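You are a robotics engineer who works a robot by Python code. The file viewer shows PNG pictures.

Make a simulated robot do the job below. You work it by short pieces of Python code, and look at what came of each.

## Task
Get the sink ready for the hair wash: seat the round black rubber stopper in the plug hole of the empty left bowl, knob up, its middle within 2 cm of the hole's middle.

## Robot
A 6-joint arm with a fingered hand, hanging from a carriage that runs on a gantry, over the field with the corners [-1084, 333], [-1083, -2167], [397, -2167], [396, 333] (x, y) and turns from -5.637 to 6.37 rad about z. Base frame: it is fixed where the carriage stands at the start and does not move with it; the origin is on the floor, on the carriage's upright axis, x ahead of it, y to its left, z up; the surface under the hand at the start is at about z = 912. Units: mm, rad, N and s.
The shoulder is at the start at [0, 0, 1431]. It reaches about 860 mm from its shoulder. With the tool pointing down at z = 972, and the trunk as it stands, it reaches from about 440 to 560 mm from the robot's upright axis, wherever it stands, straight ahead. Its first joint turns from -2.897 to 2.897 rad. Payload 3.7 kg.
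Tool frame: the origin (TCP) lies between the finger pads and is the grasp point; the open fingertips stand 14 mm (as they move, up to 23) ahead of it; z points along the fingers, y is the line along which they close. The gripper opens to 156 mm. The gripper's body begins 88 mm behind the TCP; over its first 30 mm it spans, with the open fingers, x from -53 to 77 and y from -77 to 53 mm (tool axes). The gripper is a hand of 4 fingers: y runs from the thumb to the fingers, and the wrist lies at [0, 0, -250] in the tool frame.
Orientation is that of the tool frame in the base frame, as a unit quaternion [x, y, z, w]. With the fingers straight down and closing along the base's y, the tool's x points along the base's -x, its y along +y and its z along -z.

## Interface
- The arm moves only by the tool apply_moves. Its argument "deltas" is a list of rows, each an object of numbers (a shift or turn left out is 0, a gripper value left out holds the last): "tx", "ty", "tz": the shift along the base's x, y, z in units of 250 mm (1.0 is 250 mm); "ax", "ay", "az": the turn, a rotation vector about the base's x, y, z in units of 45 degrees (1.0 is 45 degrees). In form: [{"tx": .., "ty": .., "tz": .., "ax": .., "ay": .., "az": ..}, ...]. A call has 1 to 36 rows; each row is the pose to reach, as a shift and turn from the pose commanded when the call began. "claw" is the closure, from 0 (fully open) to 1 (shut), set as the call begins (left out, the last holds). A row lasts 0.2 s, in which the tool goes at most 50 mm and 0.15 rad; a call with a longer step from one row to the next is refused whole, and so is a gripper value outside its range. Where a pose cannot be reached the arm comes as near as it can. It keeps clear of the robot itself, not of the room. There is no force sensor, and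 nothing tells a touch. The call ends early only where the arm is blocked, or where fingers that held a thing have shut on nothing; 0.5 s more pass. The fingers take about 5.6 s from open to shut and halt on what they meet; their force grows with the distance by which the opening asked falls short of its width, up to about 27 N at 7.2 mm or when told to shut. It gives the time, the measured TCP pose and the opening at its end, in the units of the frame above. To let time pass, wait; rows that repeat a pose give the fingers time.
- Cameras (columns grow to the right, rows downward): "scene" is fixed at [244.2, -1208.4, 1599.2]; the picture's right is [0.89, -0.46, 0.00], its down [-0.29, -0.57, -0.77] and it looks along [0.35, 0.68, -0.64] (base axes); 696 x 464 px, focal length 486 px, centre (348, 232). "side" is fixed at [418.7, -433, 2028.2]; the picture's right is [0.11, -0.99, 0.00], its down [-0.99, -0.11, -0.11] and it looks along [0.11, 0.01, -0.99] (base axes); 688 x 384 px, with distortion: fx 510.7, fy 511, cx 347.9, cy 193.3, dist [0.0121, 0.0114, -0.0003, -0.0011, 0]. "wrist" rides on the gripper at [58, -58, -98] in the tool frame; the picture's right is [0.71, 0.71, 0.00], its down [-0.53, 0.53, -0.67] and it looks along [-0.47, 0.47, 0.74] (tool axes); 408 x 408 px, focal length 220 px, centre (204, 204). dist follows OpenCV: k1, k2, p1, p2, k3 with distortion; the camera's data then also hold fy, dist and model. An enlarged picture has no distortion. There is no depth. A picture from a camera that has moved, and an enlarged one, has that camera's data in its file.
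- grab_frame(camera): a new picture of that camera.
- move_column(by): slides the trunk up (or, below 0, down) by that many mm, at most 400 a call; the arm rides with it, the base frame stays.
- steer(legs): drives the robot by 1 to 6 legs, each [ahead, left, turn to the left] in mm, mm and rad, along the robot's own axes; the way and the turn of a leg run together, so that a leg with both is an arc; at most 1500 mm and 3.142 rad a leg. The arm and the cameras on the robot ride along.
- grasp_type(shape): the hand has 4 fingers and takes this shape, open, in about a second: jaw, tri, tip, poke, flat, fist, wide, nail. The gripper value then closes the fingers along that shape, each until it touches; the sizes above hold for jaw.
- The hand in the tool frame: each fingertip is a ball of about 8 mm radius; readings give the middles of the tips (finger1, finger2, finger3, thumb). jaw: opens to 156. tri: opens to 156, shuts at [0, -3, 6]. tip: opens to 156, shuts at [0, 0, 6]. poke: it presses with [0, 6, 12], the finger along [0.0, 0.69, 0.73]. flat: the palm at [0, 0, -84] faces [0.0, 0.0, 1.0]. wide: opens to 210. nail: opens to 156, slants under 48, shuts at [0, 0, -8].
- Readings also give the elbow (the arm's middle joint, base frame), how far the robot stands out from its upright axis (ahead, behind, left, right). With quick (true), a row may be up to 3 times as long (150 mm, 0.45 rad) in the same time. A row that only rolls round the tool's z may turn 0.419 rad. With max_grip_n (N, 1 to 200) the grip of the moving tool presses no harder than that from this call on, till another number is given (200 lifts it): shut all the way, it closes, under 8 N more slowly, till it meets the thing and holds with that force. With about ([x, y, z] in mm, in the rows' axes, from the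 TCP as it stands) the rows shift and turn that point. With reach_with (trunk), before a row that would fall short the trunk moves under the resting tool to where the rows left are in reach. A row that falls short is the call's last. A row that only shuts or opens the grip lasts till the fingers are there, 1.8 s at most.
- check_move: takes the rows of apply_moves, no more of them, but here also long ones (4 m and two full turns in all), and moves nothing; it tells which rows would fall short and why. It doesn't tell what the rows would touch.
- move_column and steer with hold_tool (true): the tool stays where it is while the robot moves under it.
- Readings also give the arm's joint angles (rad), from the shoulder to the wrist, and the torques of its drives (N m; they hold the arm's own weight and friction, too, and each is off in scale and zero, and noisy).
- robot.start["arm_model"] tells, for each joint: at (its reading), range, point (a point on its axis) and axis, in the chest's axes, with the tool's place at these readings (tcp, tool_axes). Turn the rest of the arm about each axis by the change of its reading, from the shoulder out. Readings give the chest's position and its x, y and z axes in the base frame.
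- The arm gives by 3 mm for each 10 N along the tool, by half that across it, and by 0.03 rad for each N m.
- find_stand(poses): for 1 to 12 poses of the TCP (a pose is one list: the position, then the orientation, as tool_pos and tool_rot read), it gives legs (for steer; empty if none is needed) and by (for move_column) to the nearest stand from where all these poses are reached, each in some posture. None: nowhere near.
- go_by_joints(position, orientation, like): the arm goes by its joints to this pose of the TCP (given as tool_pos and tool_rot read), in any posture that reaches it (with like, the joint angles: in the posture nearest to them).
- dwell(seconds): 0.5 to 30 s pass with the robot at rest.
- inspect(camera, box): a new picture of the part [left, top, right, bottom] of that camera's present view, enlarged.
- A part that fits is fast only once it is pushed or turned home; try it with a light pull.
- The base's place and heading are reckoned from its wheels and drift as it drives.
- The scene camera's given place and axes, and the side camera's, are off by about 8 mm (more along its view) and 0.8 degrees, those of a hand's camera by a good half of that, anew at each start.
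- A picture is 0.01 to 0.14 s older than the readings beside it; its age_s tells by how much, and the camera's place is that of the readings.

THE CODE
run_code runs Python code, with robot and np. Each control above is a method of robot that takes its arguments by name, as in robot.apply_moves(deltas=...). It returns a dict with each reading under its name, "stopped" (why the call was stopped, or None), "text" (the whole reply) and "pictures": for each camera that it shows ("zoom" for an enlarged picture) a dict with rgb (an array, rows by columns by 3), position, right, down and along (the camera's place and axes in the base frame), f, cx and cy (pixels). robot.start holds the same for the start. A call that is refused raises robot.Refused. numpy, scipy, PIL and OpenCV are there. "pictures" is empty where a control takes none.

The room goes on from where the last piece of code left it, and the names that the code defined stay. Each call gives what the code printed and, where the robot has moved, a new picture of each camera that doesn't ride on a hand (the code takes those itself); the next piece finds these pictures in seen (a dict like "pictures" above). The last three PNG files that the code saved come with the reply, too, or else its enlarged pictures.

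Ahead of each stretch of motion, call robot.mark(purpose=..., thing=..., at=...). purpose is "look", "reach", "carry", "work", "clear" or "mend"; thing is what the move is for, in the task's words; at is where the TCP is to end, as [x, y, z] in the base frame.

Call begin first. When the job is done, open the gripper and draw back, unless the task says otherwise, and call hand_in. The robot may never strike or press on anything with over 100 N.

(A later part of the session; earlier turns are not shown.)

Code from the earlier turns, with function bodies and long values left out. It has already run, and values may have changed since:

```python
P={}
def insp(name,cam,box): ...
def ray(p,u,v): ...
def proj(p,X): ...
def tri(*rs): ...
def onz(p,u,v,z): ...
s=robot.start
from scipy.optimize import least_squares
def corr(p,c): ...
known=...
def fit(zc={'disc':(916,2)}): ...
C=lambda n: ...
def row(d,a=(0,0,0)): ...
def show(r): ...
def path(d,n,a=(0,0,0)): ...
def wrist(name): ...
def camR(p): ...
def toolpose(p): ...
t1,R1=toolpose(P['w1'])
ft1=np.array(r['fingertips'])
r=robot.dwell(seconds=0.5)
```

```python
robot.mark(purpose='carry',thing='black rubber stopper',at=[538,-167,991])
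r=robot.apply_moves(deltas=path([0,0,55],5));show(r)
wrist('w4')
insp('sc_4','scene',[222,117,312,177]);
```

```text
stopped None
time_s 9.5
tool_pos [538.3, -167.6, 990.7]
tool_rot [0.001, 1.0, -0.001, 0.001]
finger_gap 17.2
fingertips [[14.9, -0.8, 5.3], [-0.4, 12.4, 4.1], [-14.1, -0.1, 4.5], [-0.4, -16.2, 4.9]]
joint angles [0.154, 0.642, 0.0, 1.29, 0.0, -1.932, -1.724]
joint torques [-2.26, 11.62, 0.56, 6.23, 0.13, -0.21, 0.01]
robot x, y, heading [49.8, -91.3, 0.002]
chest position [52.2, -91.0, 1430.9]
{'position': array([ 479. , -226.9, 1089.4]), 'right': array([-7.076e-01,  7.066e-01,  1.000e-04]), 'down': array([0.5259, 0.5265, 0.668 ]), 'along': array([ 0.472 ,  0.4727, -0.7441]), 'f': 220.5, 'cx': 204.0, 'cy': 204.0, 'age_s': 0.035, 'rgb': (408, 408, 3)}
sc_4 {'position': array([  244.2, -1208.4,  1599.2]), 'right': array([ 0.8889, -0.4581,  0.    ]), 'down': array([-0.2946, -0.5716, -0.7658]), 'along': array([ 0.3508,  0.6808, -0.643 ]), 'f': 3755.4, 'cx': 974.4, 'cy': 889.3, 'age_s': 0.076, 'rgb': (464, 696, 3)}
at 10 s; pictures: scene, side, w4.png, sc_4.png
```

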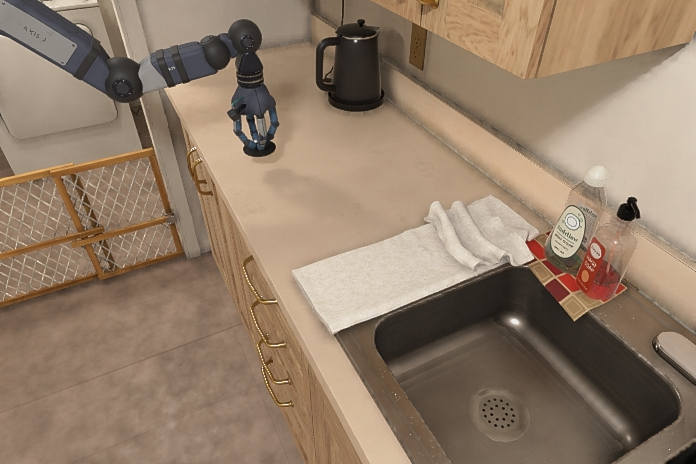

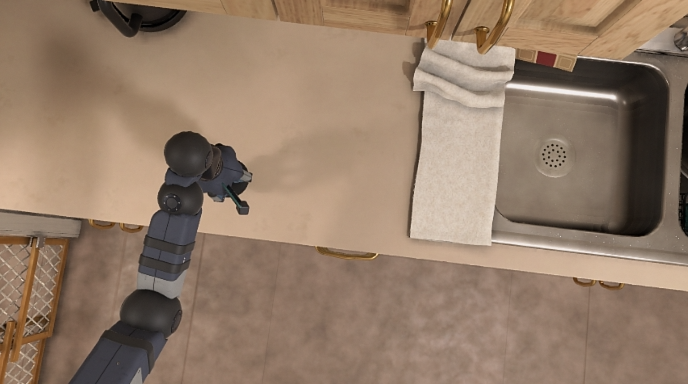

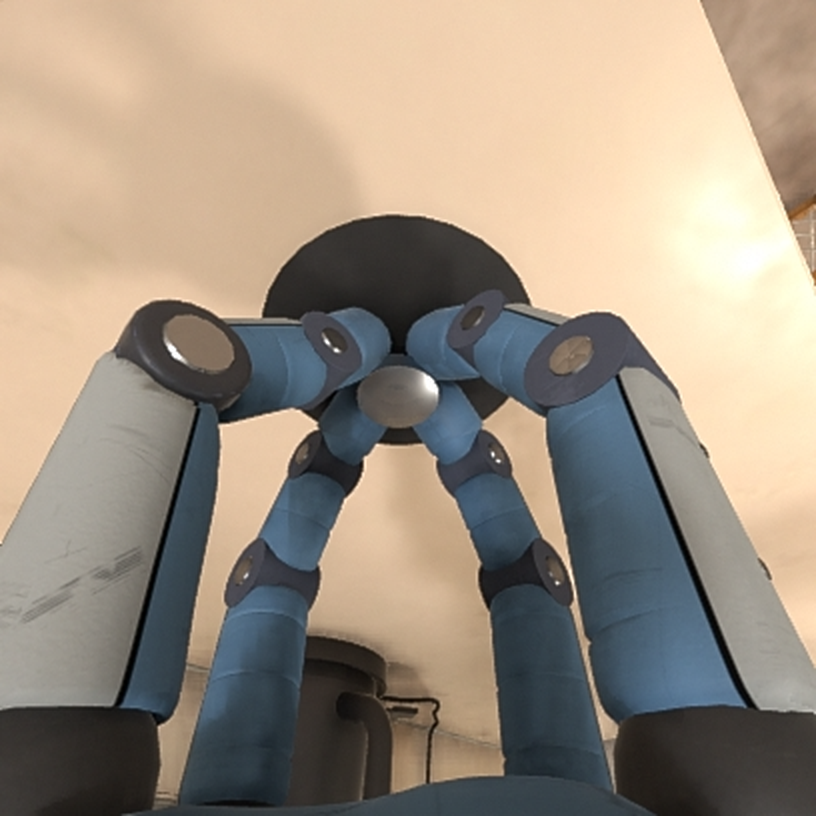

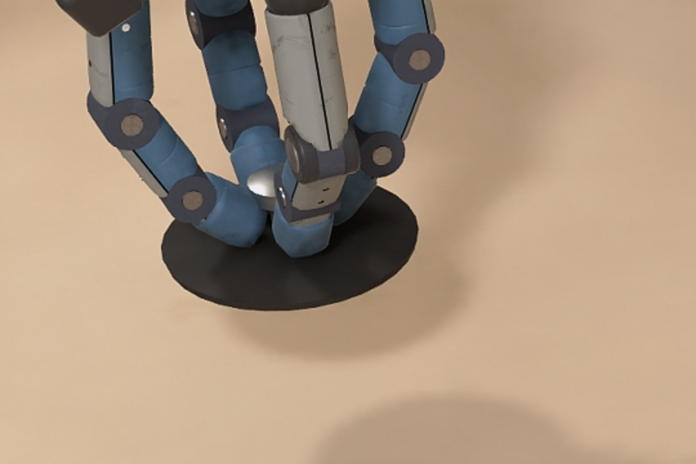

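```python
P['sc_0']=s['pictures']['scene'];P['si_0']=s['pictures']['side']
for uv in [(530,53),(575,57),(600,58),(620,58)]:
    print('cab corner',uv,tri(ray(C('sc_0'),529,79),ray(C('si_0'),*uv)))
print('fold',tri(ray(C('sc_sink'),293,105),ray(C('si_sink'),415,122)))
print('fold2',tri(ray(C('sc_0'),424,219),ray(C('si_sink'),288,98)))
print('handle',tri(ray(C('sc_0'),432,4),ray(C('si_0'),430,45)))
for z in (1300,1350,1400,1450):print(onz(C('si_0'),430,48,z),onz(C('si_0'),483,53,z))
```

```text
cab corner (530, 53) (array([ 776.6, -693.2, 1286.4]), [np.float64(37.3), np.float64(37.3)])
cab corner (575, 57) (array([ 749.7, -737.9, 1314.9]), [np.float64(19.7), np.float64(19.7)])
cab corner (600, 58) (array([ 736.7, -760.3, 1330. ]), [np.float64(10.0), np.float64(10.0)])
cab corner (620, 58) (array([ 727.5, -777. , 1341.7]), [np.float64(2.3), np.float64(2.3)])
fold (array([ 766.2, -730.2,  946.2]), [np.float64(1.5), np.float64(1.5)])
fold2 (array([ 788.3, -534.7,  917.3]), [np.float64(1.3), np.float64(1.3)])
handle (array([ 728. , -520.3, 1361.3]), [np.float64(23.7), np.float64(23.7)])
[ 727.  -516.1 1300. ] [ 728.4 -594.7 1300. ]
[ 705.7 -510.1 1350. ] [ 707.  -583.3 1350. ]
[ 684.3 -504.2 1400. ] [ 685.6 -572.  1400. ]
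[ 663.  -498.3 1450. ] [ 664.1 -560.6 1450. ]
at 10 s; pictures: none, as the robot has not moved
```

```python
robot.mark(purpose='carry',thing='black rubber stopper',at=[714,-919,991])
r=robot.steer(legs=[[175,-751,0]]);show(r)
wrist('w5')
insp('sc_5','scene',[440,230,650,450]);
insp('si_5','side',[520,80,688,190]);
```

```text
stopped None
time_s 13.9
tool_pos [715.7, -918.5, 991.3]
tool_rot [-0.003, 1.0, 0.001, 0.0]
finger_gap 17.2
fingertips [[13.2, -1.2, 5.6], [1.2, 12.7, 4.5], [-13.7, -0.8, 6.2], [0.1, -14.5, 5.1]]
joint angles [0.154, 0.642, 0.0, 1.29, 0.0, -1.932, -1.726]
joint torques [-2.18, 11.55, 0.55, 6.12, 0.02, -0.12, 0.04]
robot x, y, heading [225.7, -847.1, 0.005]
chest position [229.2, -844.7, 1431.1]
{'position': array([ 656.2, -977.7, 1090.5]), 'right': array([-0.71  ,  0.7042,  0.0012]), 'down': array([0.525 , 0.5282, 0.6674]), 'along': array([ 0.4694,  0.4744, -0.7447]), 'f': 220.5, 'cx': 204.0, 'cy': 204.0, 'age_s': 0.03, 'rgb': (408, 408, 3)}
sc_5 {'position': array([  244.2, -1208.4,  1599.2]), 'right': array([ 0.8889, -0.4581,  0.    ]), 'down': array([-0.2946, -0.5716, -0.7658]), 'along': array([ 0.3508,  0.6808, -0.643 ]), 'f': 1024.2, 'cx': -38.0, 'cy': 4.2, 'age_s': 0.105, 'rgb': (464, 696, 3)}
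si_5 {'position': array([ 418.7, -433. , 2028.2]), 'right': array([ 0.1117, -0.9937,  0.    ]), 'down': array([-0.9878, -0.111 , -0.1096]), 'along': array([ 0.1089,  0.0122, -0.994 ]), 'f': 1778.0, 'cx': -523.5, 'cy': 393.3, 'age_s': 0.117, 'rgb': (382, 688, 3)}
at 14 s; pictures: scene, side, w5.png, sc_5.png, si_5.png
```

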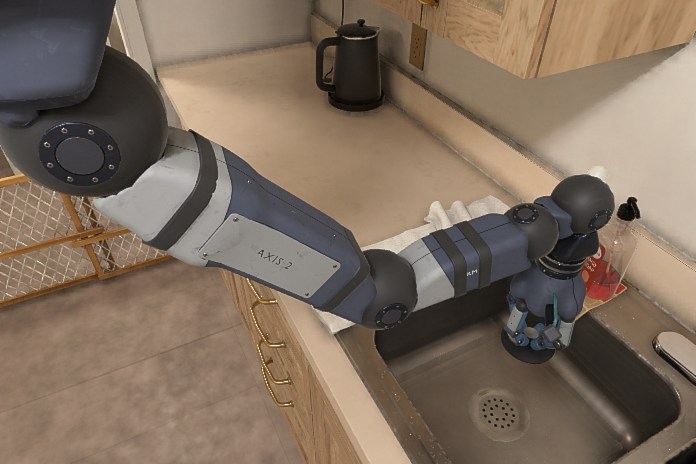

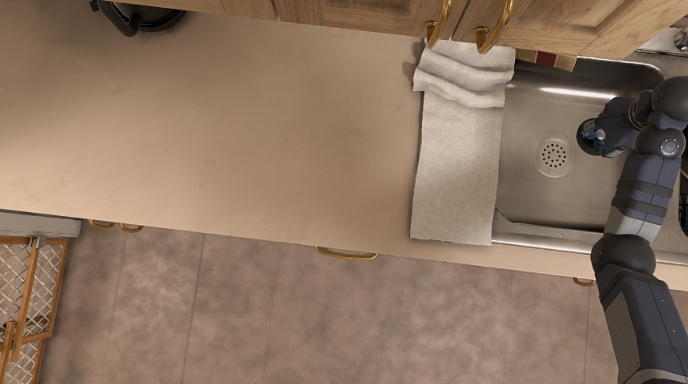

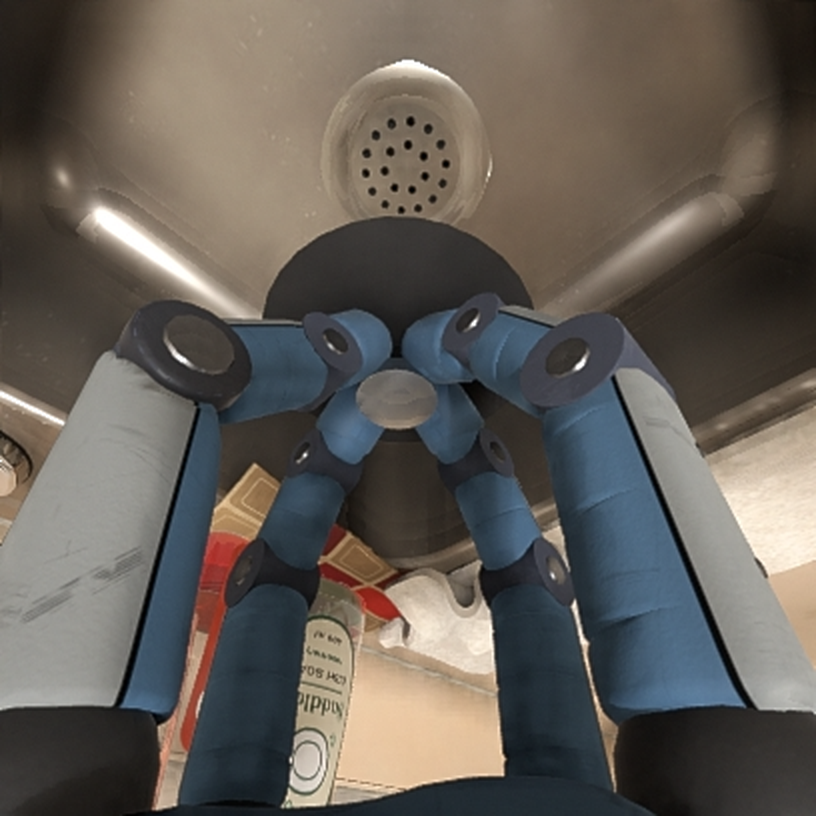

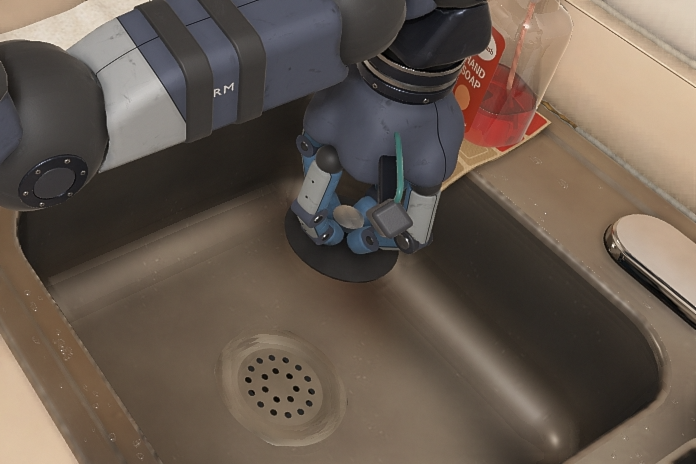

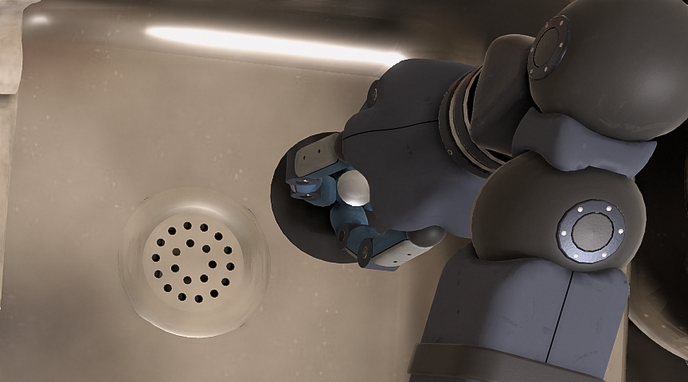

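```python
insp('sc_5z','scene',[484,310,574,370]);
insp('si_5z','side',[560,112,640,162]);
insp('w5z','wrist',[100,20,310,230]);
```

```text
sc_5z {'position': array([  244.2, -1208.4,  1599.2]), 'right': array([ 0.8889, -0.4581,  0.    ]), 'down': array([-0.2946, -0.5716, -0.7658]), 'along': array([ 0.3508,  0.6808, -0.643 ]), 'f': 3755.4, 'cx': -1051.7, 'cy': -603.2, 'age_s': 0.105, 'rgb': (464, 696, 3)}
si_5z {'position': array([ 418.7, -433. , 2028.2]), 'right': array([ 0.1117, -0.9937,  0.    ]), 'down': array([-0.9878, -0.111 , -0.1096]), 'along': array([ 0.1089,  0.0122, -0.994 ]), 'f': 3908.7, 'cx': -1580.4, 'cy': 620.1, 'age_s': 0.117, 'rgb': (382, 688, 3)}
w5z {'position': array([ 656.2, -977.7, 1090.5]), 'right': array([-0.71  ,  0.7042,  0.0012]), 'down': array([0.525 , 0.5282, 0.6674]), 'along': array([ 0.4694,  0.4744, -0.7447]), 'f': 428.5, 'cx': 202.1, 'cy': 357.5, 'age_s': 0.03, 'rgb': (408, 408, 3)}
at 14 s; pictures: sc_5z.png, si_5z.png, w5z.png
```

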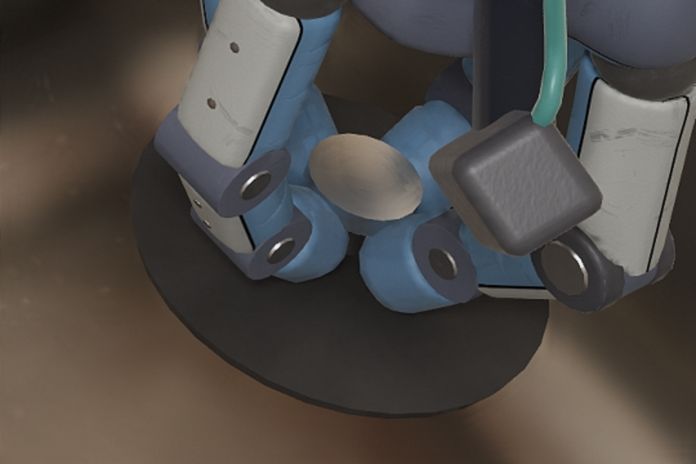

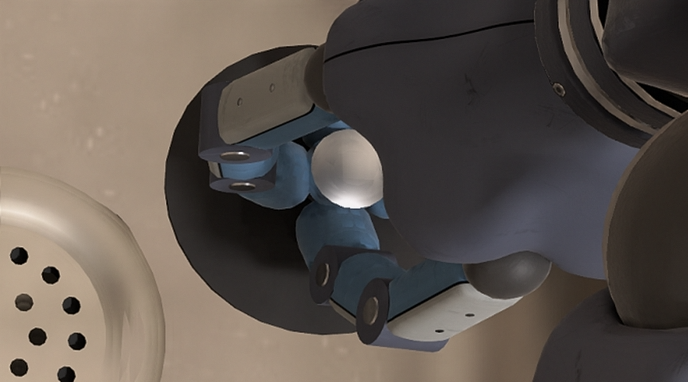

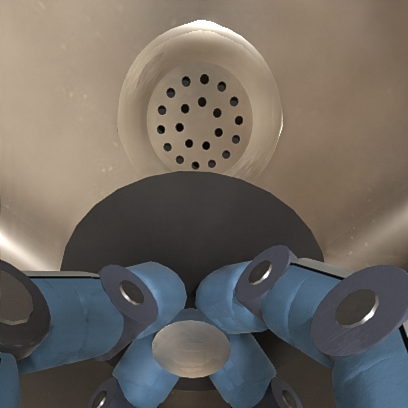

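```python
t5,R5=toolpose(P['w5']);print(t5)
def CW(n):
    p=P[n]; rv=p['down']*(6.1/441)-p['right']*(4.4/441)
    return corr(p,np.r_[0,0,0,rv])
print('check',2*proj(CW('w1'),t1+R1@ft1[1]))
print('knob',tri(ray(C('sc_5z'),365,177),ray(C('si_5z'),347.5,169)))
print('knob w',[onz(CW('w5z'),191,349,z) for z in (991,993,995)])
print('hole w',[onz(CW('w5z'),199.5,125.5,z) for z in (745,755,765)])
known+= [('sc_1',(227,243),t1+R1@ft1[0]),('sc_1',(291,167),t1+R1@ft1[1]),('sc_1',(425,193),t1+R1@ft1[2]),('sc_1',(360,264),t1+R1@ft1[3])]
kn=onz(CW('w5z'),191,349,993.5)
known+=[('sc_5z',(365,177),kn),('si_5z',(347.5,169),kn)]
X=fit({'disc':(916,2),'knob':(937.6,1)})
print('knob',tri(ray(C('sc_5z'),365,177),ray(C('si_5z'),347.5,169)),kn)
print('hole3',tri(ray(C('sc_h'),338.5,227),ray(C('si_h'),335.5,191),ray(CW('w5z'),199.5,125.5)))
def fitdisc(obs,c0,rad=40.7,freerad=False):
    def res(x):
        n=np.array([x[3],x[4],1]);n/=np.linalg.norm(n);out=[]
        for p,pts in obs:
            for uv in pts:
                o,d=ray(p,*uv);W=o+d*((x[:3]-o)@n)/(d@n);out.append(np.linalg.norm(W-x[:3])-(x[5] if freerad else rad))
        return out
    o=least_squares(res,np.r_[c0,0,0,rad]);print(o.x.round(3),np.std(o.fun).round(2));return o.x
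obs=[(C('sc_5z'),[(150,143),(131,195),(146,258),(200,325),(270,378),(350,408),(420,413),(490,395),(535,355),(549,310),(345,95)]),
 (C('si_5z'),[(310,45),(240,63),(185,112),(164,180),(185,255),(240,311),(320,334)]),
 (CW('w5z'),[(62,265),(80,222),(125,186),(192,171),(255,184),(303,219),(325,260),(192,390)])]
fitdisc(obs,[714,-919,972])
for ob in obs:fitdisc([ob],[714,-919,972])
print('flange');fitdisc([(C('sc_h'),[(98,165),(140,70),(290,14),(420,42),(530,140),(586,280),(540,390),(400,446),(250,405),(140,295)]),(C('si_h'),[(151,190),(205,55),(335,8),(470,58),(525,195),(480,322),(340,375),(200,320)])],[714,-919,760],50,True)
print('strainer');fitdisc([(C('sc_h'),[(183,190),(215,115),(305,86),(400,112),(470,185),(495,260),(450,350),(370,370),(215,285)]),(C('si_h'),[(213,190),(250,105),(335,72),(425,108),(459,190),(250,280)])],[714,-919,760],35,True)
```

```text
[ 713.93343991 -919.340421    991.7950391 ]
check [471.22045926 430.88493831]
knob (array([ 714. , -918.7,  994.2]), [np.float64(0.6), np.float64(0.6)])
knob w [array([ 718.8, -916.7,  991. ]), array([ 717.6, -917.9,  993. ]), array([ 716.3, -919.1,  995. ])]
hole w [array([ 714.9, -914.5,  745. ]), array([ 713.2, -916.4,  755. ]), array([ 711.5, -918.2,  765. ])]
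cost 5.714592373679044 [ 2.3988e+00  2.9769e+00 -3.9513e+00 -7.8000e-03 -4.0000e-03  5.0000e-04
  6.9640e-01  3.1729e+00 -5.3950e-01 -1.0000e-04 -8.0000e-04  6.8000e-03]
knob [ 538.1 -166.6  937. ] [0.5 0.8 0.7]
disc [ 538.1 -166.6  915.2] [0.6 0.8 0.9]
hole [ 716.4 -918.3  756.1] [1.3 0.9 2.3]
towel [ 464.3 -733.4  927.4] [1.6 1.8 3. ]
mat [ 881.1 -888.2  900.1] [2.8 1.6 3.4]
knob (array([ 716.8, -918.2,  993.9]), [np.float64(0.3), np.float64(0.3)]) [ 717.2 -918.2  993.5]
hole3 (array([ 714.6, -917.7,  758. ]), [np.float64(1.3), np.float64(1.3), np.float64(2.1)])
[ 7.14196e+02 -9.20039e+02  9.75876e+02  1.40000e-02  1.80000e-02
  4.07000e+01] 1.18
[ 7.11802e+02 -9.21514e+02  9.79720e+02  5.00000e-02 -4.00000e-03
  4.07000e+01] 0.27
[ 7.14472e+02 -9.18030e+02  9.78545e+02  3.10000e-02  1.11000e-01
  4.07000e+01] 0.1
[ 7.11359e+02 -9.22685e+02  9.80509e+02  4.20000e-02  8.00000e-03
  4.07000e+01] 0.02
flange
[ 7.15812e+02 -9.17713e+02  7.59825e+02 -1.30000e-02  1.10000e-02
  5.58960e+01] 0.75
strainer
[ 7.15487e+02 -9.17966e+02  7.58063e+02 -1.20000e-02  0.00000e+00
  3.65670e+01] 0.43
at 14 s; pictures: none, as the robot has not moved
```

```python
robot.mark(purpose='carry',thing='black rubber stopper',at=[715,-918,820])
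r=robot.move_column(by=-172);show(r);print(r['elbow'])
insp('sc_6','scene',[445,355,565,445]);
insp('si_6','side',[520,125,620,182]);
insp('w6','wrist',[100,50,310,260]);
```

```text
stopped None
time_s 16.6
tool_pos [715.1, -917.5, 819.7]
tool_rot [-0.003, 1.0, 0.001, 0.0]
finger_gap 17.0
fingertips [[11.2, -1.0, 4.3], [-0.3, 12.1, 4.2], [-13.7, -0.8, 6.2], [0.1, -14.5, 5.1]]
joint angles [0.154, 0.642, 0.0, 1.292, 0.0, -1.936, -1.726]
joint torques [-2.07, 11.27, 0.46, 5.79, 0.07, -0.03, 0.03]
robot x, y, heading [225.7, -847.4, 0.005]
chest position [229.4, -844.6, 1258.2]
[457.2, -879.8, 1007.7]
sc_6 {'position': array([  244.2, -1208.4,  1599.2]), 'right': array([ 0.8889, -0.4581,  0.    ]), 'down': array([-0.2946, -0.5716, -0.7658]), 'along': array([ 0.3508,  0.6808, -0.643 ]), 'f': 2503.6, 'cx': -461.4, 'cy': -634.1, 'age_s': 0.114, 'rgb': (464, 696, 3)}
si_6 {'position': array([ 418.7, -433. , 2028.2]), 'right': array([ 0.1117, -0.9937,  0.    ]), 'down': array([-0.9878, -0.111 , -0.1096]), 'along': array([ 0.1089,  0.0122, -0.994 ]), 'f': 3427.7, 'cx': -1143.9, 'cy': 457.3, 'age_s': 0.126, 'rgb': (382, 688, 3)}
w6 {'position': array([ 657.4, -977.2,  918.2]), 'right': array([-7.100e-01,  7.042e-01,  2.000e-04]), 'down': array([0.5242, 0.5284, 0.6678]), 'along': array([ 0.4702,  0.4743, -0.7443]), 'f': 428.5, 'cx': 202.1, 'cy': 299.2, 'age_s': 0.039, 'rgb': (408, 408, 3)}
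at 17 s; pictures: scene, side, sc_6.png, si_6.png, w6.png
```

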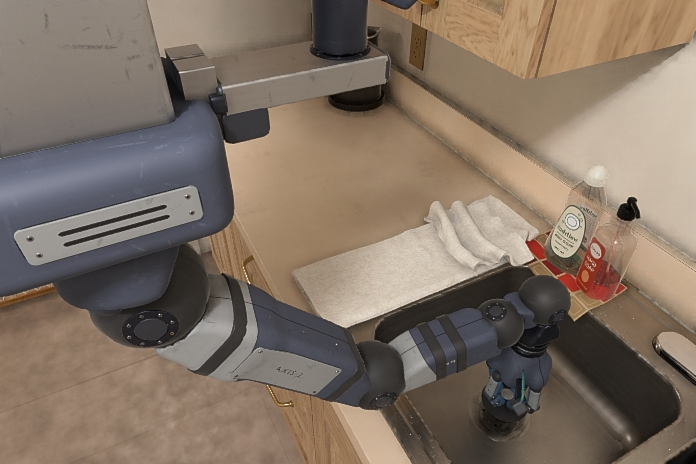

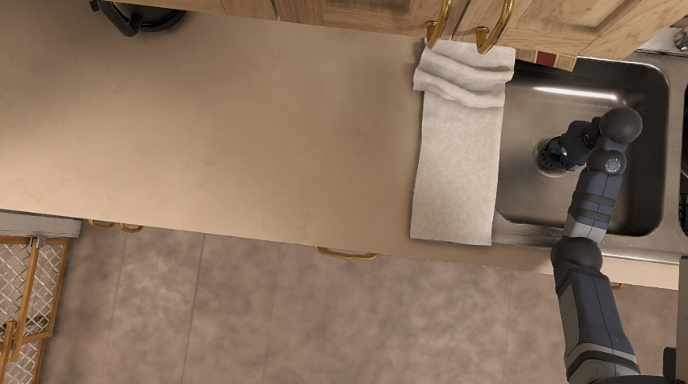

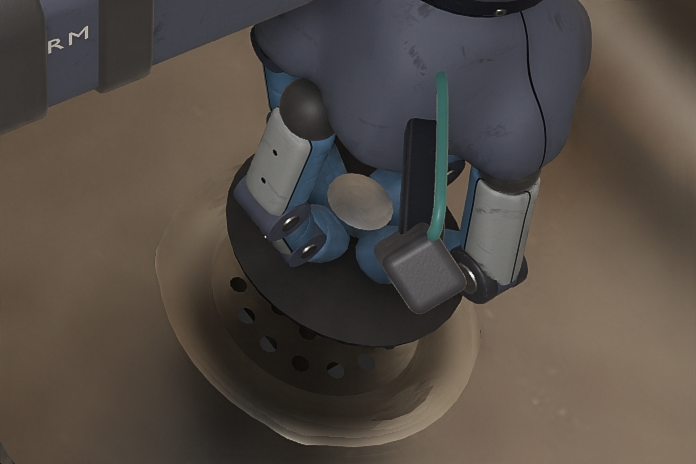

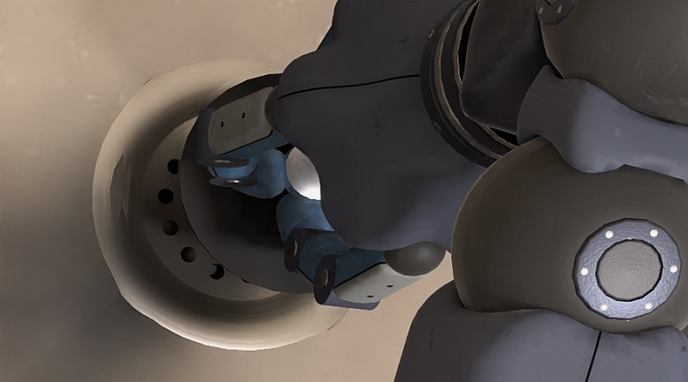

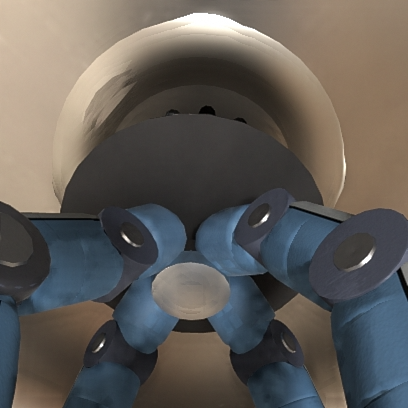

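```python
t6,R6=toolpose(P['w6']);print(t6)
print('knob',tri(ray(C('sc_6'),360,202),ray(C('si_6'),314,170)),tri(ray(C('sc_6'),360,202),ray(C('si_6'),314,170),ray(CW('w6'),190.5,291)))
obs=[(C('sc_6'),[(248,158),(226,205),(235,252),(275,305),(330,337),(390,346),(440,328),(460,300)]),
 (C('si_6'),[(280,73),(225,92),(190,130),(180,170),(197,232),(245,279),(310,294)]),
 (CW('w6'),[(62,207),(80,164),(125,128),(192,113),(255,126),(303,161),(325,202),(192,333)])]
fitdisc(obs,[714,-919,800],41,True)
fl=[(C('sc_h'),[(98,165),(140,70),(290,14),(420,42),(530,140),(586,280),(540,390),(400,446),(250,405),(140,295)]),(C('si_h'),[(151,190),(205,55),(335,8),(470,58),(525,195),(480,322),(340,375),(200,320)]),
 (CW('w6'),[(52,180),(70,105),(120,42),(200,12),(280,43),(330,100),(346,170)])]
fitdisc(fl,[714,-919,760],56,True)
fitdisc(fl[2:],[714,-919,760],55.9)
print('top strainer hole',tri(ray(CW('w5z'),204.5,79),ray(CW('w6'),207,112)))
```

```text
[ 715.23986812 -918.85419852  819.54446137]
knob (array([ 716.9, -919.2,  822.3]), [np.float64(0.3), np.float64(0.3)]) (array([ 716.9, -919.1,  823. ]), [np.float64(0.4), np.float64(0.6), np.float64(0.6)])
[ 7.15054e+02 -9.20329e+02  8.04788e+02  4.80000e-02 -2.00000e-03
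  4.17400e+01] 0.61
[ 7.14974e+02 -9.17820e+02  7.61065e+02  5.00000e-03  3.00000e-03
  5.63460e+01] 1.12
[ 7.03960e+02 -9.17870e+02  7.84195e+02 -7.11000e-01 -2.30000e-02
  5.59000e+01] 0.4
top strainer hole (array([ 691.3, -935.8,  762.3]), [np.float64(1.2), np.float64(1.2)])
at 17 s; pictures: none, as the robot has not moved
```

```python
robot.mark(purpose='carry',thing='black rubber stopper',at=[715,-916.5,780])
rows=[row([0,y,z]) for y,z in [(0.8,-8),(1.6,-17),(2.2,-25),(2.2,-31),(2.2,-35),(2.2,-37.5),(2.2,-39.5)]]
r=robot.apply_moves(deltas=rows);show(r);print(r['elbow'])
insp('sc_7','scene',[455,384,545,444]);
insp('si_7','side',[515,133,595,178]);
insp('w7','wrist',[100,50,310,260]);print(toolpose(P['w7'])[0])
```

```text
stopped None
time_s 18.5
tool_pos [715.6, -917.2, 781.0]
tool_rot [-0.003, 1.0, 0.002, 0.002]
finger_gap 17.3
fingertips [[12.8, 0.0, 4.9], [-0.3, 12.1, 4.2], [-14.1, -0.7, 5.3], [0.1, -14.5, 5.1]]
joint angles [0.15, 0.616, 0.0, 1.197, 0.01, -1.81, -1.731]
joint torques [-2.11, 9.77, 0.62, 4.83, 0.17, 0.24, 0.01]
robot x, y, heading [225.7, -847.4, 0.005]
chest position [229.4, -844.6, 1258.2]
[449.9, -880.6, 1000.1]
sc_7 {'position': array([  244.2, -1208.4,  1599.2]), 'right': array([ 0.8889, -0.4581,  0.    ]), 'down': array([-0.2946, -0.5716, -0.7658]), 'along': array([ 0.3508,  0.6808, -0.643 ]), 'f': 3755.4, 'cx': -827.5, 'cy': -1175.5, 'age_s': 0.085, 'rgb': (464, 696, 3)}
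si_7 {'position': array([ 418.7, -433. , 2028.2]), 'right': array([ 0.1117, -0.9937,  0.    ]), 'down': array([-0.9878, -0.111 , -0.1096]), 'along': array([ 0.1089,  0.0122, -0.994 ]), 'f': 4343.0, 'cx': -1414.8, 'cy': 511.6, 'age_s': 0.097, 'rgb': (382, 688, 3)}
w7 {'position': array([ 656.9, -974.7,  880.9]), 'right': array([-0.711 ,  0.7032, -0.003 ]), 'down': array([0.5195, 0.5281, 0.6717]), 'along': array([ 0.4739,  0.476 , -0.7408]), 'f': 428.5, 'cx': 202.1, 'cy': 299.2, 'age_s': 0.043, 'rgb': (408, 408, 3)}
[ 715.23683864 -916.13467438  782.67500961]
at 18 s; pictures: scene, side, sc_7.png, si_7.png, w7.png
```

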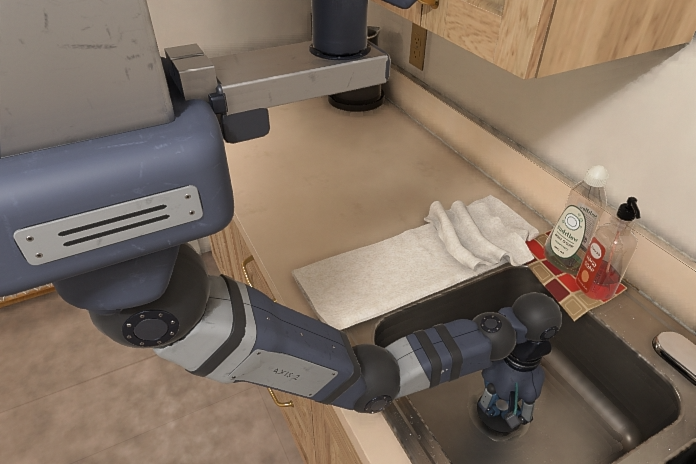

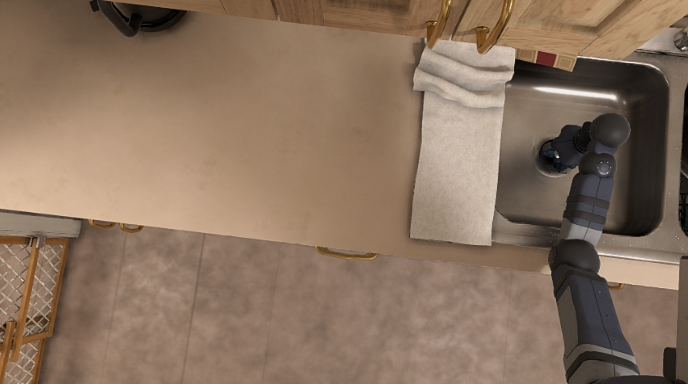

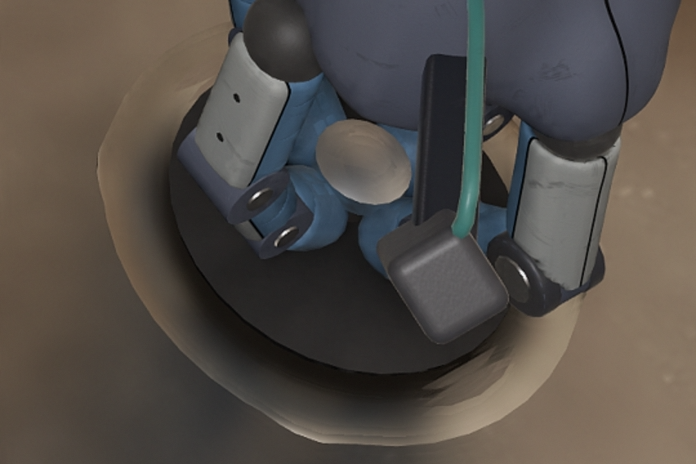

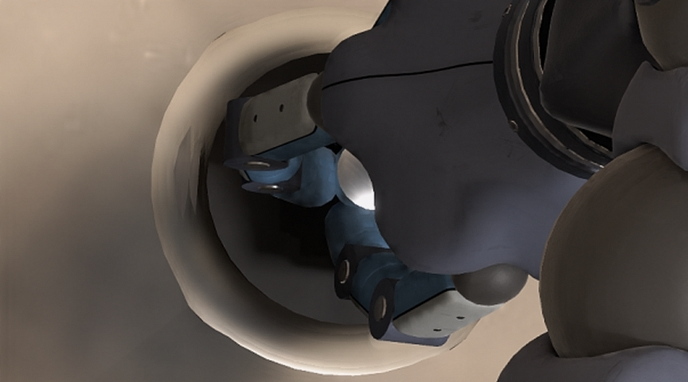

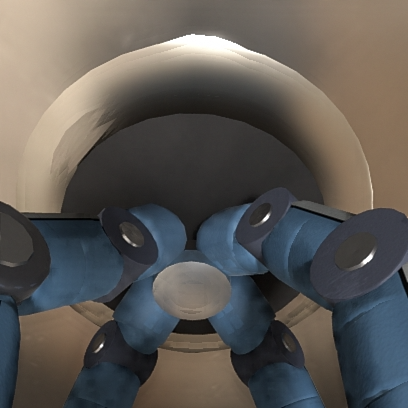

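```python
robot.mark(purpose='clear',thing='black rubber stopper',at=[715,-916.5,781])
r=robot.apply_moves(deltas=[row([0,0,0])],claw=0.68);show(r)
insp('sc_8','scene',[455,384,545,444]);
insp('w8','wrist',[100,50,310,260]);print(toolpose(P['w8'])[0])
```

```text
stopped None
time_s 20.2
tool_pos [715.9, -916.2, 779.9]
tool_rot [-0.003, 1.0, 0.0, -0.001]
finger_gap 53.9
fingertips [[34.8, -0.1, 5.5], [-0.1, 35.5, 5.6], [-35.5, 0.4, 6.6], [-0.3, -32.4, 6.3]]
joint angles [0.15, 0.62, 0.0, 1.185, 0.002, -1.805, -1.723]
joint torques [-2.08, 11.62, 0.56, 5.92, 0.07, -0.27, 0.02]
robot x, y, heading [225.7, -847.4, 0.005]
chest position [229.5, -844.6, 1258.1]
sc_8 {'position': array([  244.2, -1208.4,  1599.2]), 'right': array([ 0.8889, -0.4581,  0.    ]), 'down': array([-0.2946, -0.5716, -0.7658]), 'along': array([ 0.3508,  0.6808, -0.643 ]), 'f': 3755.4, 'cx': -827.5, 'cy': -1175.5, 'age_s': 0.121, 'rgb': (464, 696, 3)}
w8 {'position': array([ 656.4, -975.1,  878.5]), 'right': array([-7.092e-01,  7.050e-01, -5.000e-04]), 'down': array([0.5236, 0.5273, 0.6692]), 'along': array([ 0.472 ,  0.4744, -0.7431]), 'f': 428.5, 'cx': 202.1, 'cy': 299.2, 'age_s': 0.047, 'rgb': (408, 408, 3)}
[ 714.47364356 -916.73615515  779.99177992]
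at 20 s; pictures: scene, side, sc_8.png, w8.png
```

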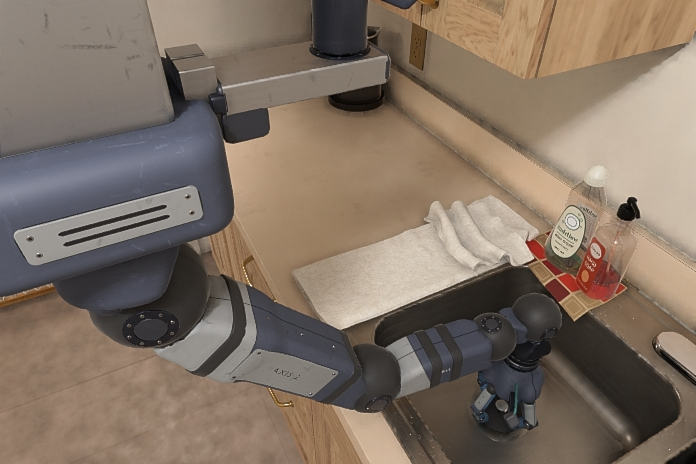

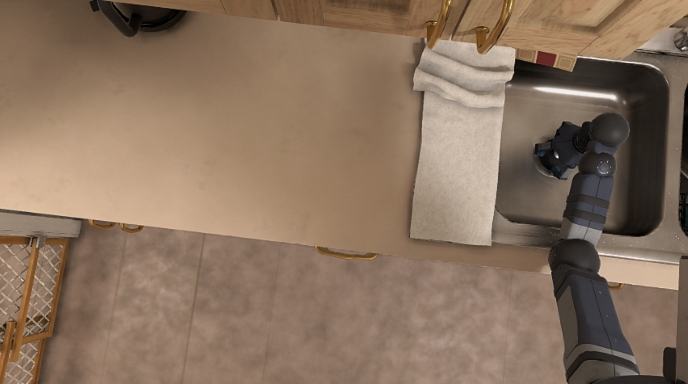

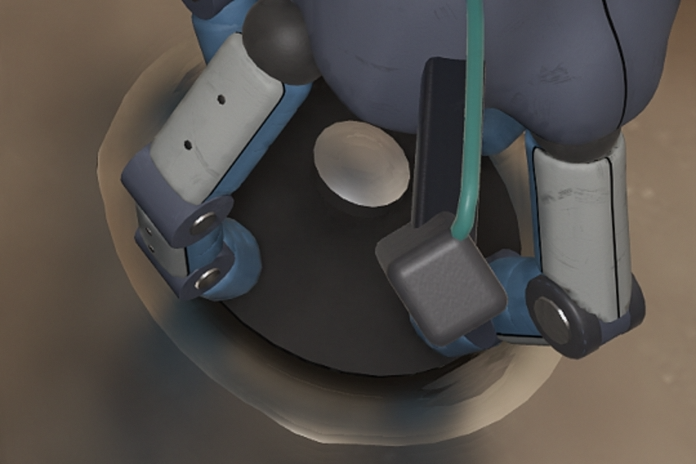

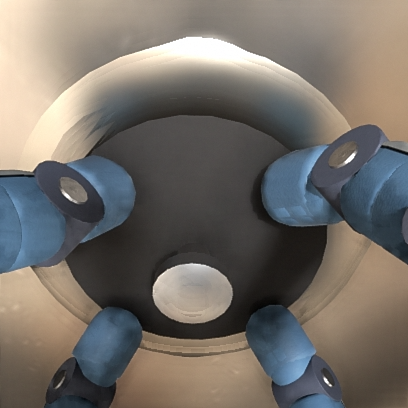

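```python
robot.mark(purpose='clear',thing='black rubber stopper',at=[715,-916.5,990])
r=robot.move_column(by=210);show(r)
insp('sc_9','scene',[455,384,545,444]);
insp('si_9','side',[515,133,595,178]);
insp('w9','wrist',[140,20,270,150]);
```

```text
stopped the held thing left the tool; the commanded pose is now the measured one
time_s 21.0
tool_pos [714.9, -916.3, 781.7]
tool_rot [-0.003, 1.0, 0.0, -0.001]
finger_gap 49.3
fingertips [[31.8, 0.5, 6.1], [0.4, 31.5, 6.8], [-32.1, -0.3, 6.4], [-0.3, -32.4, 6.3]]
joint angles [0.15, 0.618, 0.0, 1.192, 0.0, -1.81, -1.721]
joint torques [-2.18, 11.46, 0.54, 5.67, 0.17, -0.03, -0.01]
robot x, y, heading [225.7, -847.4, 0.005]
chest position [229.3, -844.6, 1257.8]
sc_9 {'position': array([  244.2, -1208.4,  1599.2]), 'right': array([ 0.8889, -0.4581,  0.    ]), 'down': array([-0.2946, -0.5716, -0.7658]), 'along': array([ 0.3508,  0.6808, -0.643 ]), 'f': 3755.4, 'cx': -827.5, 'cy': -1175.5, 'age_s': 0.077, 'rgb': (464, 696, 3)}
si_9 {'position': array([ 418.7, -433. , 2028.2]), 'right': array([ 0.1117, -0.9937,  0.    ]), 'down': array([-0.9878, -0.111 , -0.1096]), 'along': array([ 0.1089,  0.0122, -0.994 ]), 'f': 4343.0, 'cx': -1414.8, 'cy': 511.6, 'age_s': 0.089, 'rgb': (382, 688, 3)}
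w9 {'position': array([ 658.1, -974.5,  878.7]), 'right': array([-7.103e-01,  7.039e-01, -4.000e-04]), 'down': array([0.5242, 0.5293, 0.6671]), 'along': array([ 0.4699,  0.4736, -0.7449]), 'f': 692.1, 'cx': 200.9, 'cy': 577.5, 'age_s': 0.035, 'rgb': (408, 408, 3)}
at 21 s; pictures: scene, side, sc_9.png, si_9.png, w9.png
```

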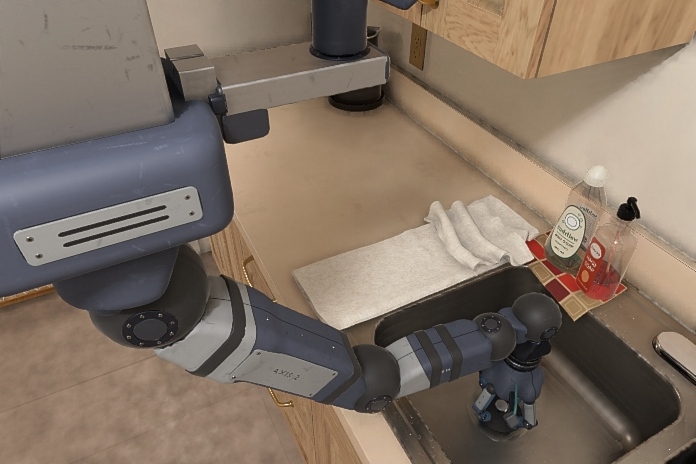

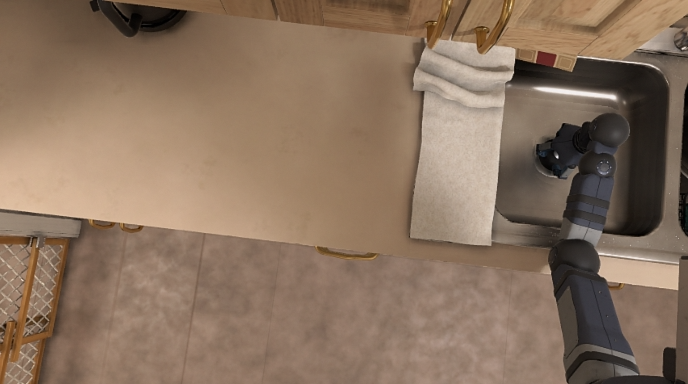

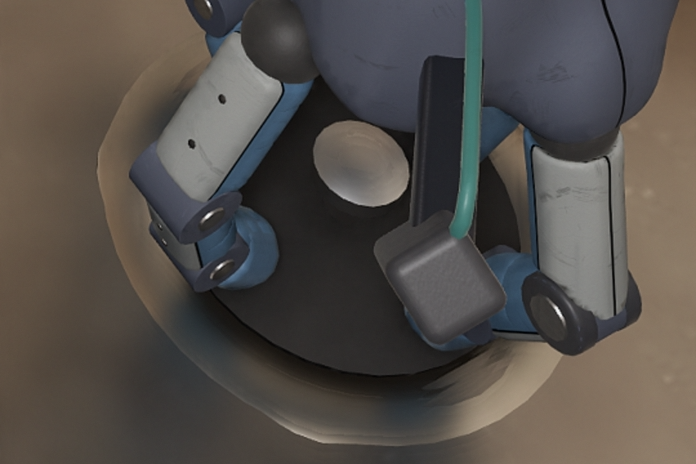

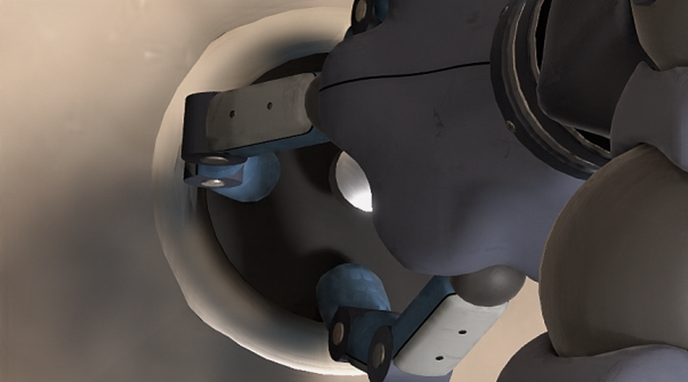

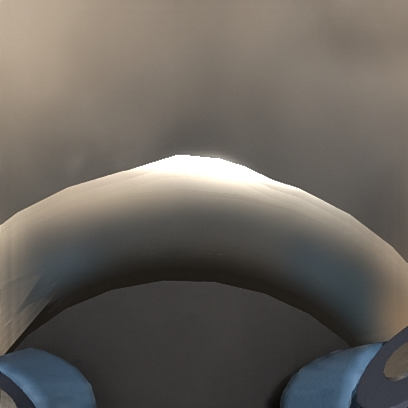

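```python
robot.mark(purpose='clear',thing='black rubber stopper',at=[715,-916.5,990])
r=robot.move_column(by=208);show(r)
insp('sc_9','scene',[455,384,545,444]);
insp('si_9','side',[515,133,595,178]);
insp('w9','wrist',[140,20,270,150]);
```

```text
stopped None
time_s 24.0
tool_pos [715.5, -917.0, 989.7]
tool_rot [-0.003, 1.0, 0.0, -0.001]
finger_gap 49.5
fingertips [[33.2, 0.5, 5.9], [0.4, 31.5, 6.8], [-33.1, -0.1, 5.7], [-0.3, -32.4, 6.3]]
joint angles [0.15, 0.62, 0.0, 1.189, 0.002, -1.808, -1.723]
joint torques [-2.03, 11.67, 0.6, 6.33, 0.07, -0.22, 0.04]
robot x, y, heading [225.7, -847.4, 0.005]
chest position [228.4, -844.8, 1467.5]
sc_9 {'position': array([  244.2, -1208.4,  1599.2]), 'right': array([ 0.8889, -0.4581,  0.    ]), 'down': array([-0.2946, -0.5716, -0.7658]), 'along': array([ 0.3508,  0.6808, -0.643 ]), 'f': 3755.4, 'cx': -827.5, 'cy': -1175.5, 'age_s': 0.083, 'rgb': (464, 696, 3)}
si_9 {'position': array([ 418.7, -433. , 2028.2]), 'right': array([ 0.1117, -0.9937,  0.    ]), 'down': array([-0.9878, -0.111 , -0.1096]), 'along': array([ 0.1089,  0.0122, -0.994 ]), 'f': 4343.0, 'cx': -1414.8, 'cy': 511.6, 'age_s': 0.095, 'rgb': (382, 688, 3)}
w9 {'position': array([ 657.7, -974.4, 1087.3]), 'right': array([-0.7091,  0.7051, -0.    ]), 'down': array([0.5245, 0.5275, 0.6682]), 'along': array([ 0.4712,  0.4738, -0.744 ]), 'f': 692.1, 'cx': 200.9, 'cy': 577.5, 'age_s': 0.042, 'rgb': (408, 408, 3)}
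at 24 s; pictures: scene, side, sc_9.png, si_9.png, w9.png
```

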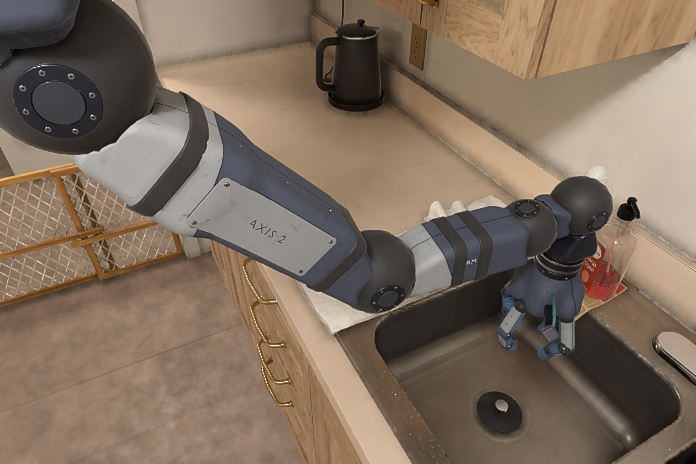

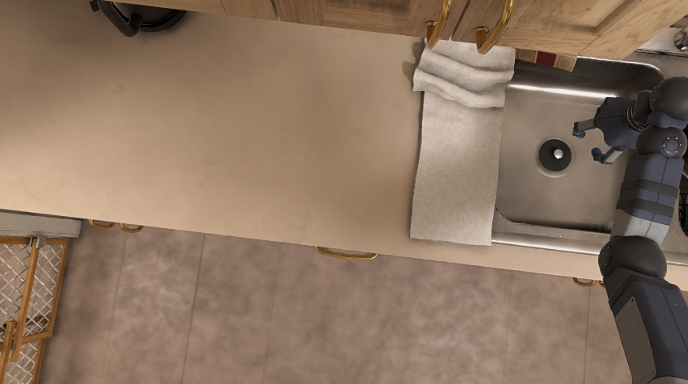

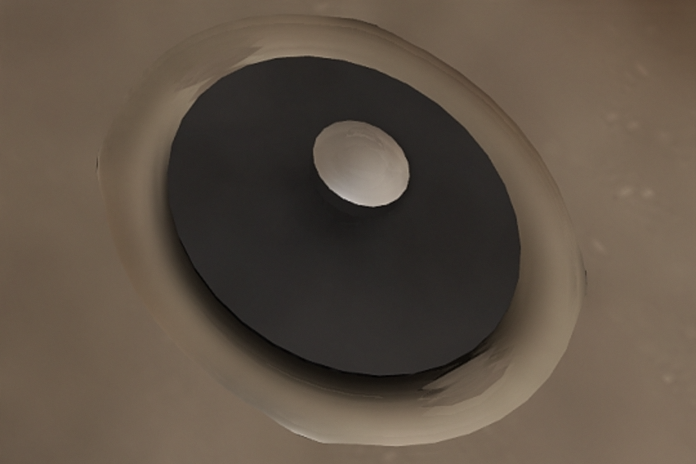

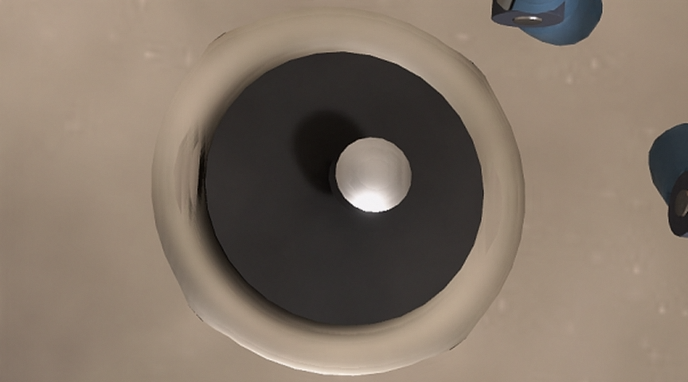

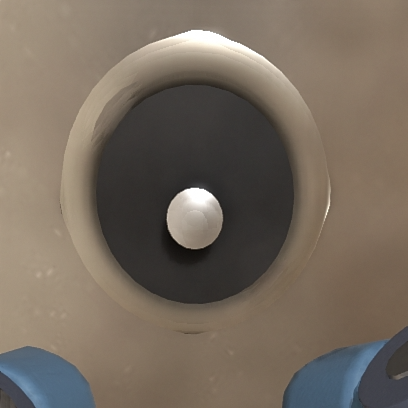

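```python
d=fitdisc([(C('sc_9'),[(168,178),(181,120),(230,71),(307,56),(400,80),(480,148),(521,250),(500,325),(440,369),(375,375),(260,335),(190,257)]),
 (C('si_9'),[(206,188),(245,90),(340,52),(440,92),(483,190),(445,285),(347,325),(248,285)])],[715,-918,765],41,True)
print('knob',tri(ray(C('sc_9'),361.5,163.5),ray(C('si_9'),373.5,175)))
print('offset',d[:2]-[715.6,-917.9],'tilt deg',np.degrees(np.hypot(d[3]+0.012,d[4]-0.005)))
```

```text
[ 7.15900e+02 -9.17906e+02  7.63609e+02  1.00000e-03 -1.00000e-02
  4.10940e+01] 0.27
knob (array([ 715.8, -917.9,  784.8]), [np.float64(0.1), np.float64(0.1)])
offset [ 0.30036993 -0.006336  ] tilt deg 1.1327486149085977
at 24 s; pictures: none, as the robot has not moved
```

Request:
hand_in()

```text
Handed in.
```

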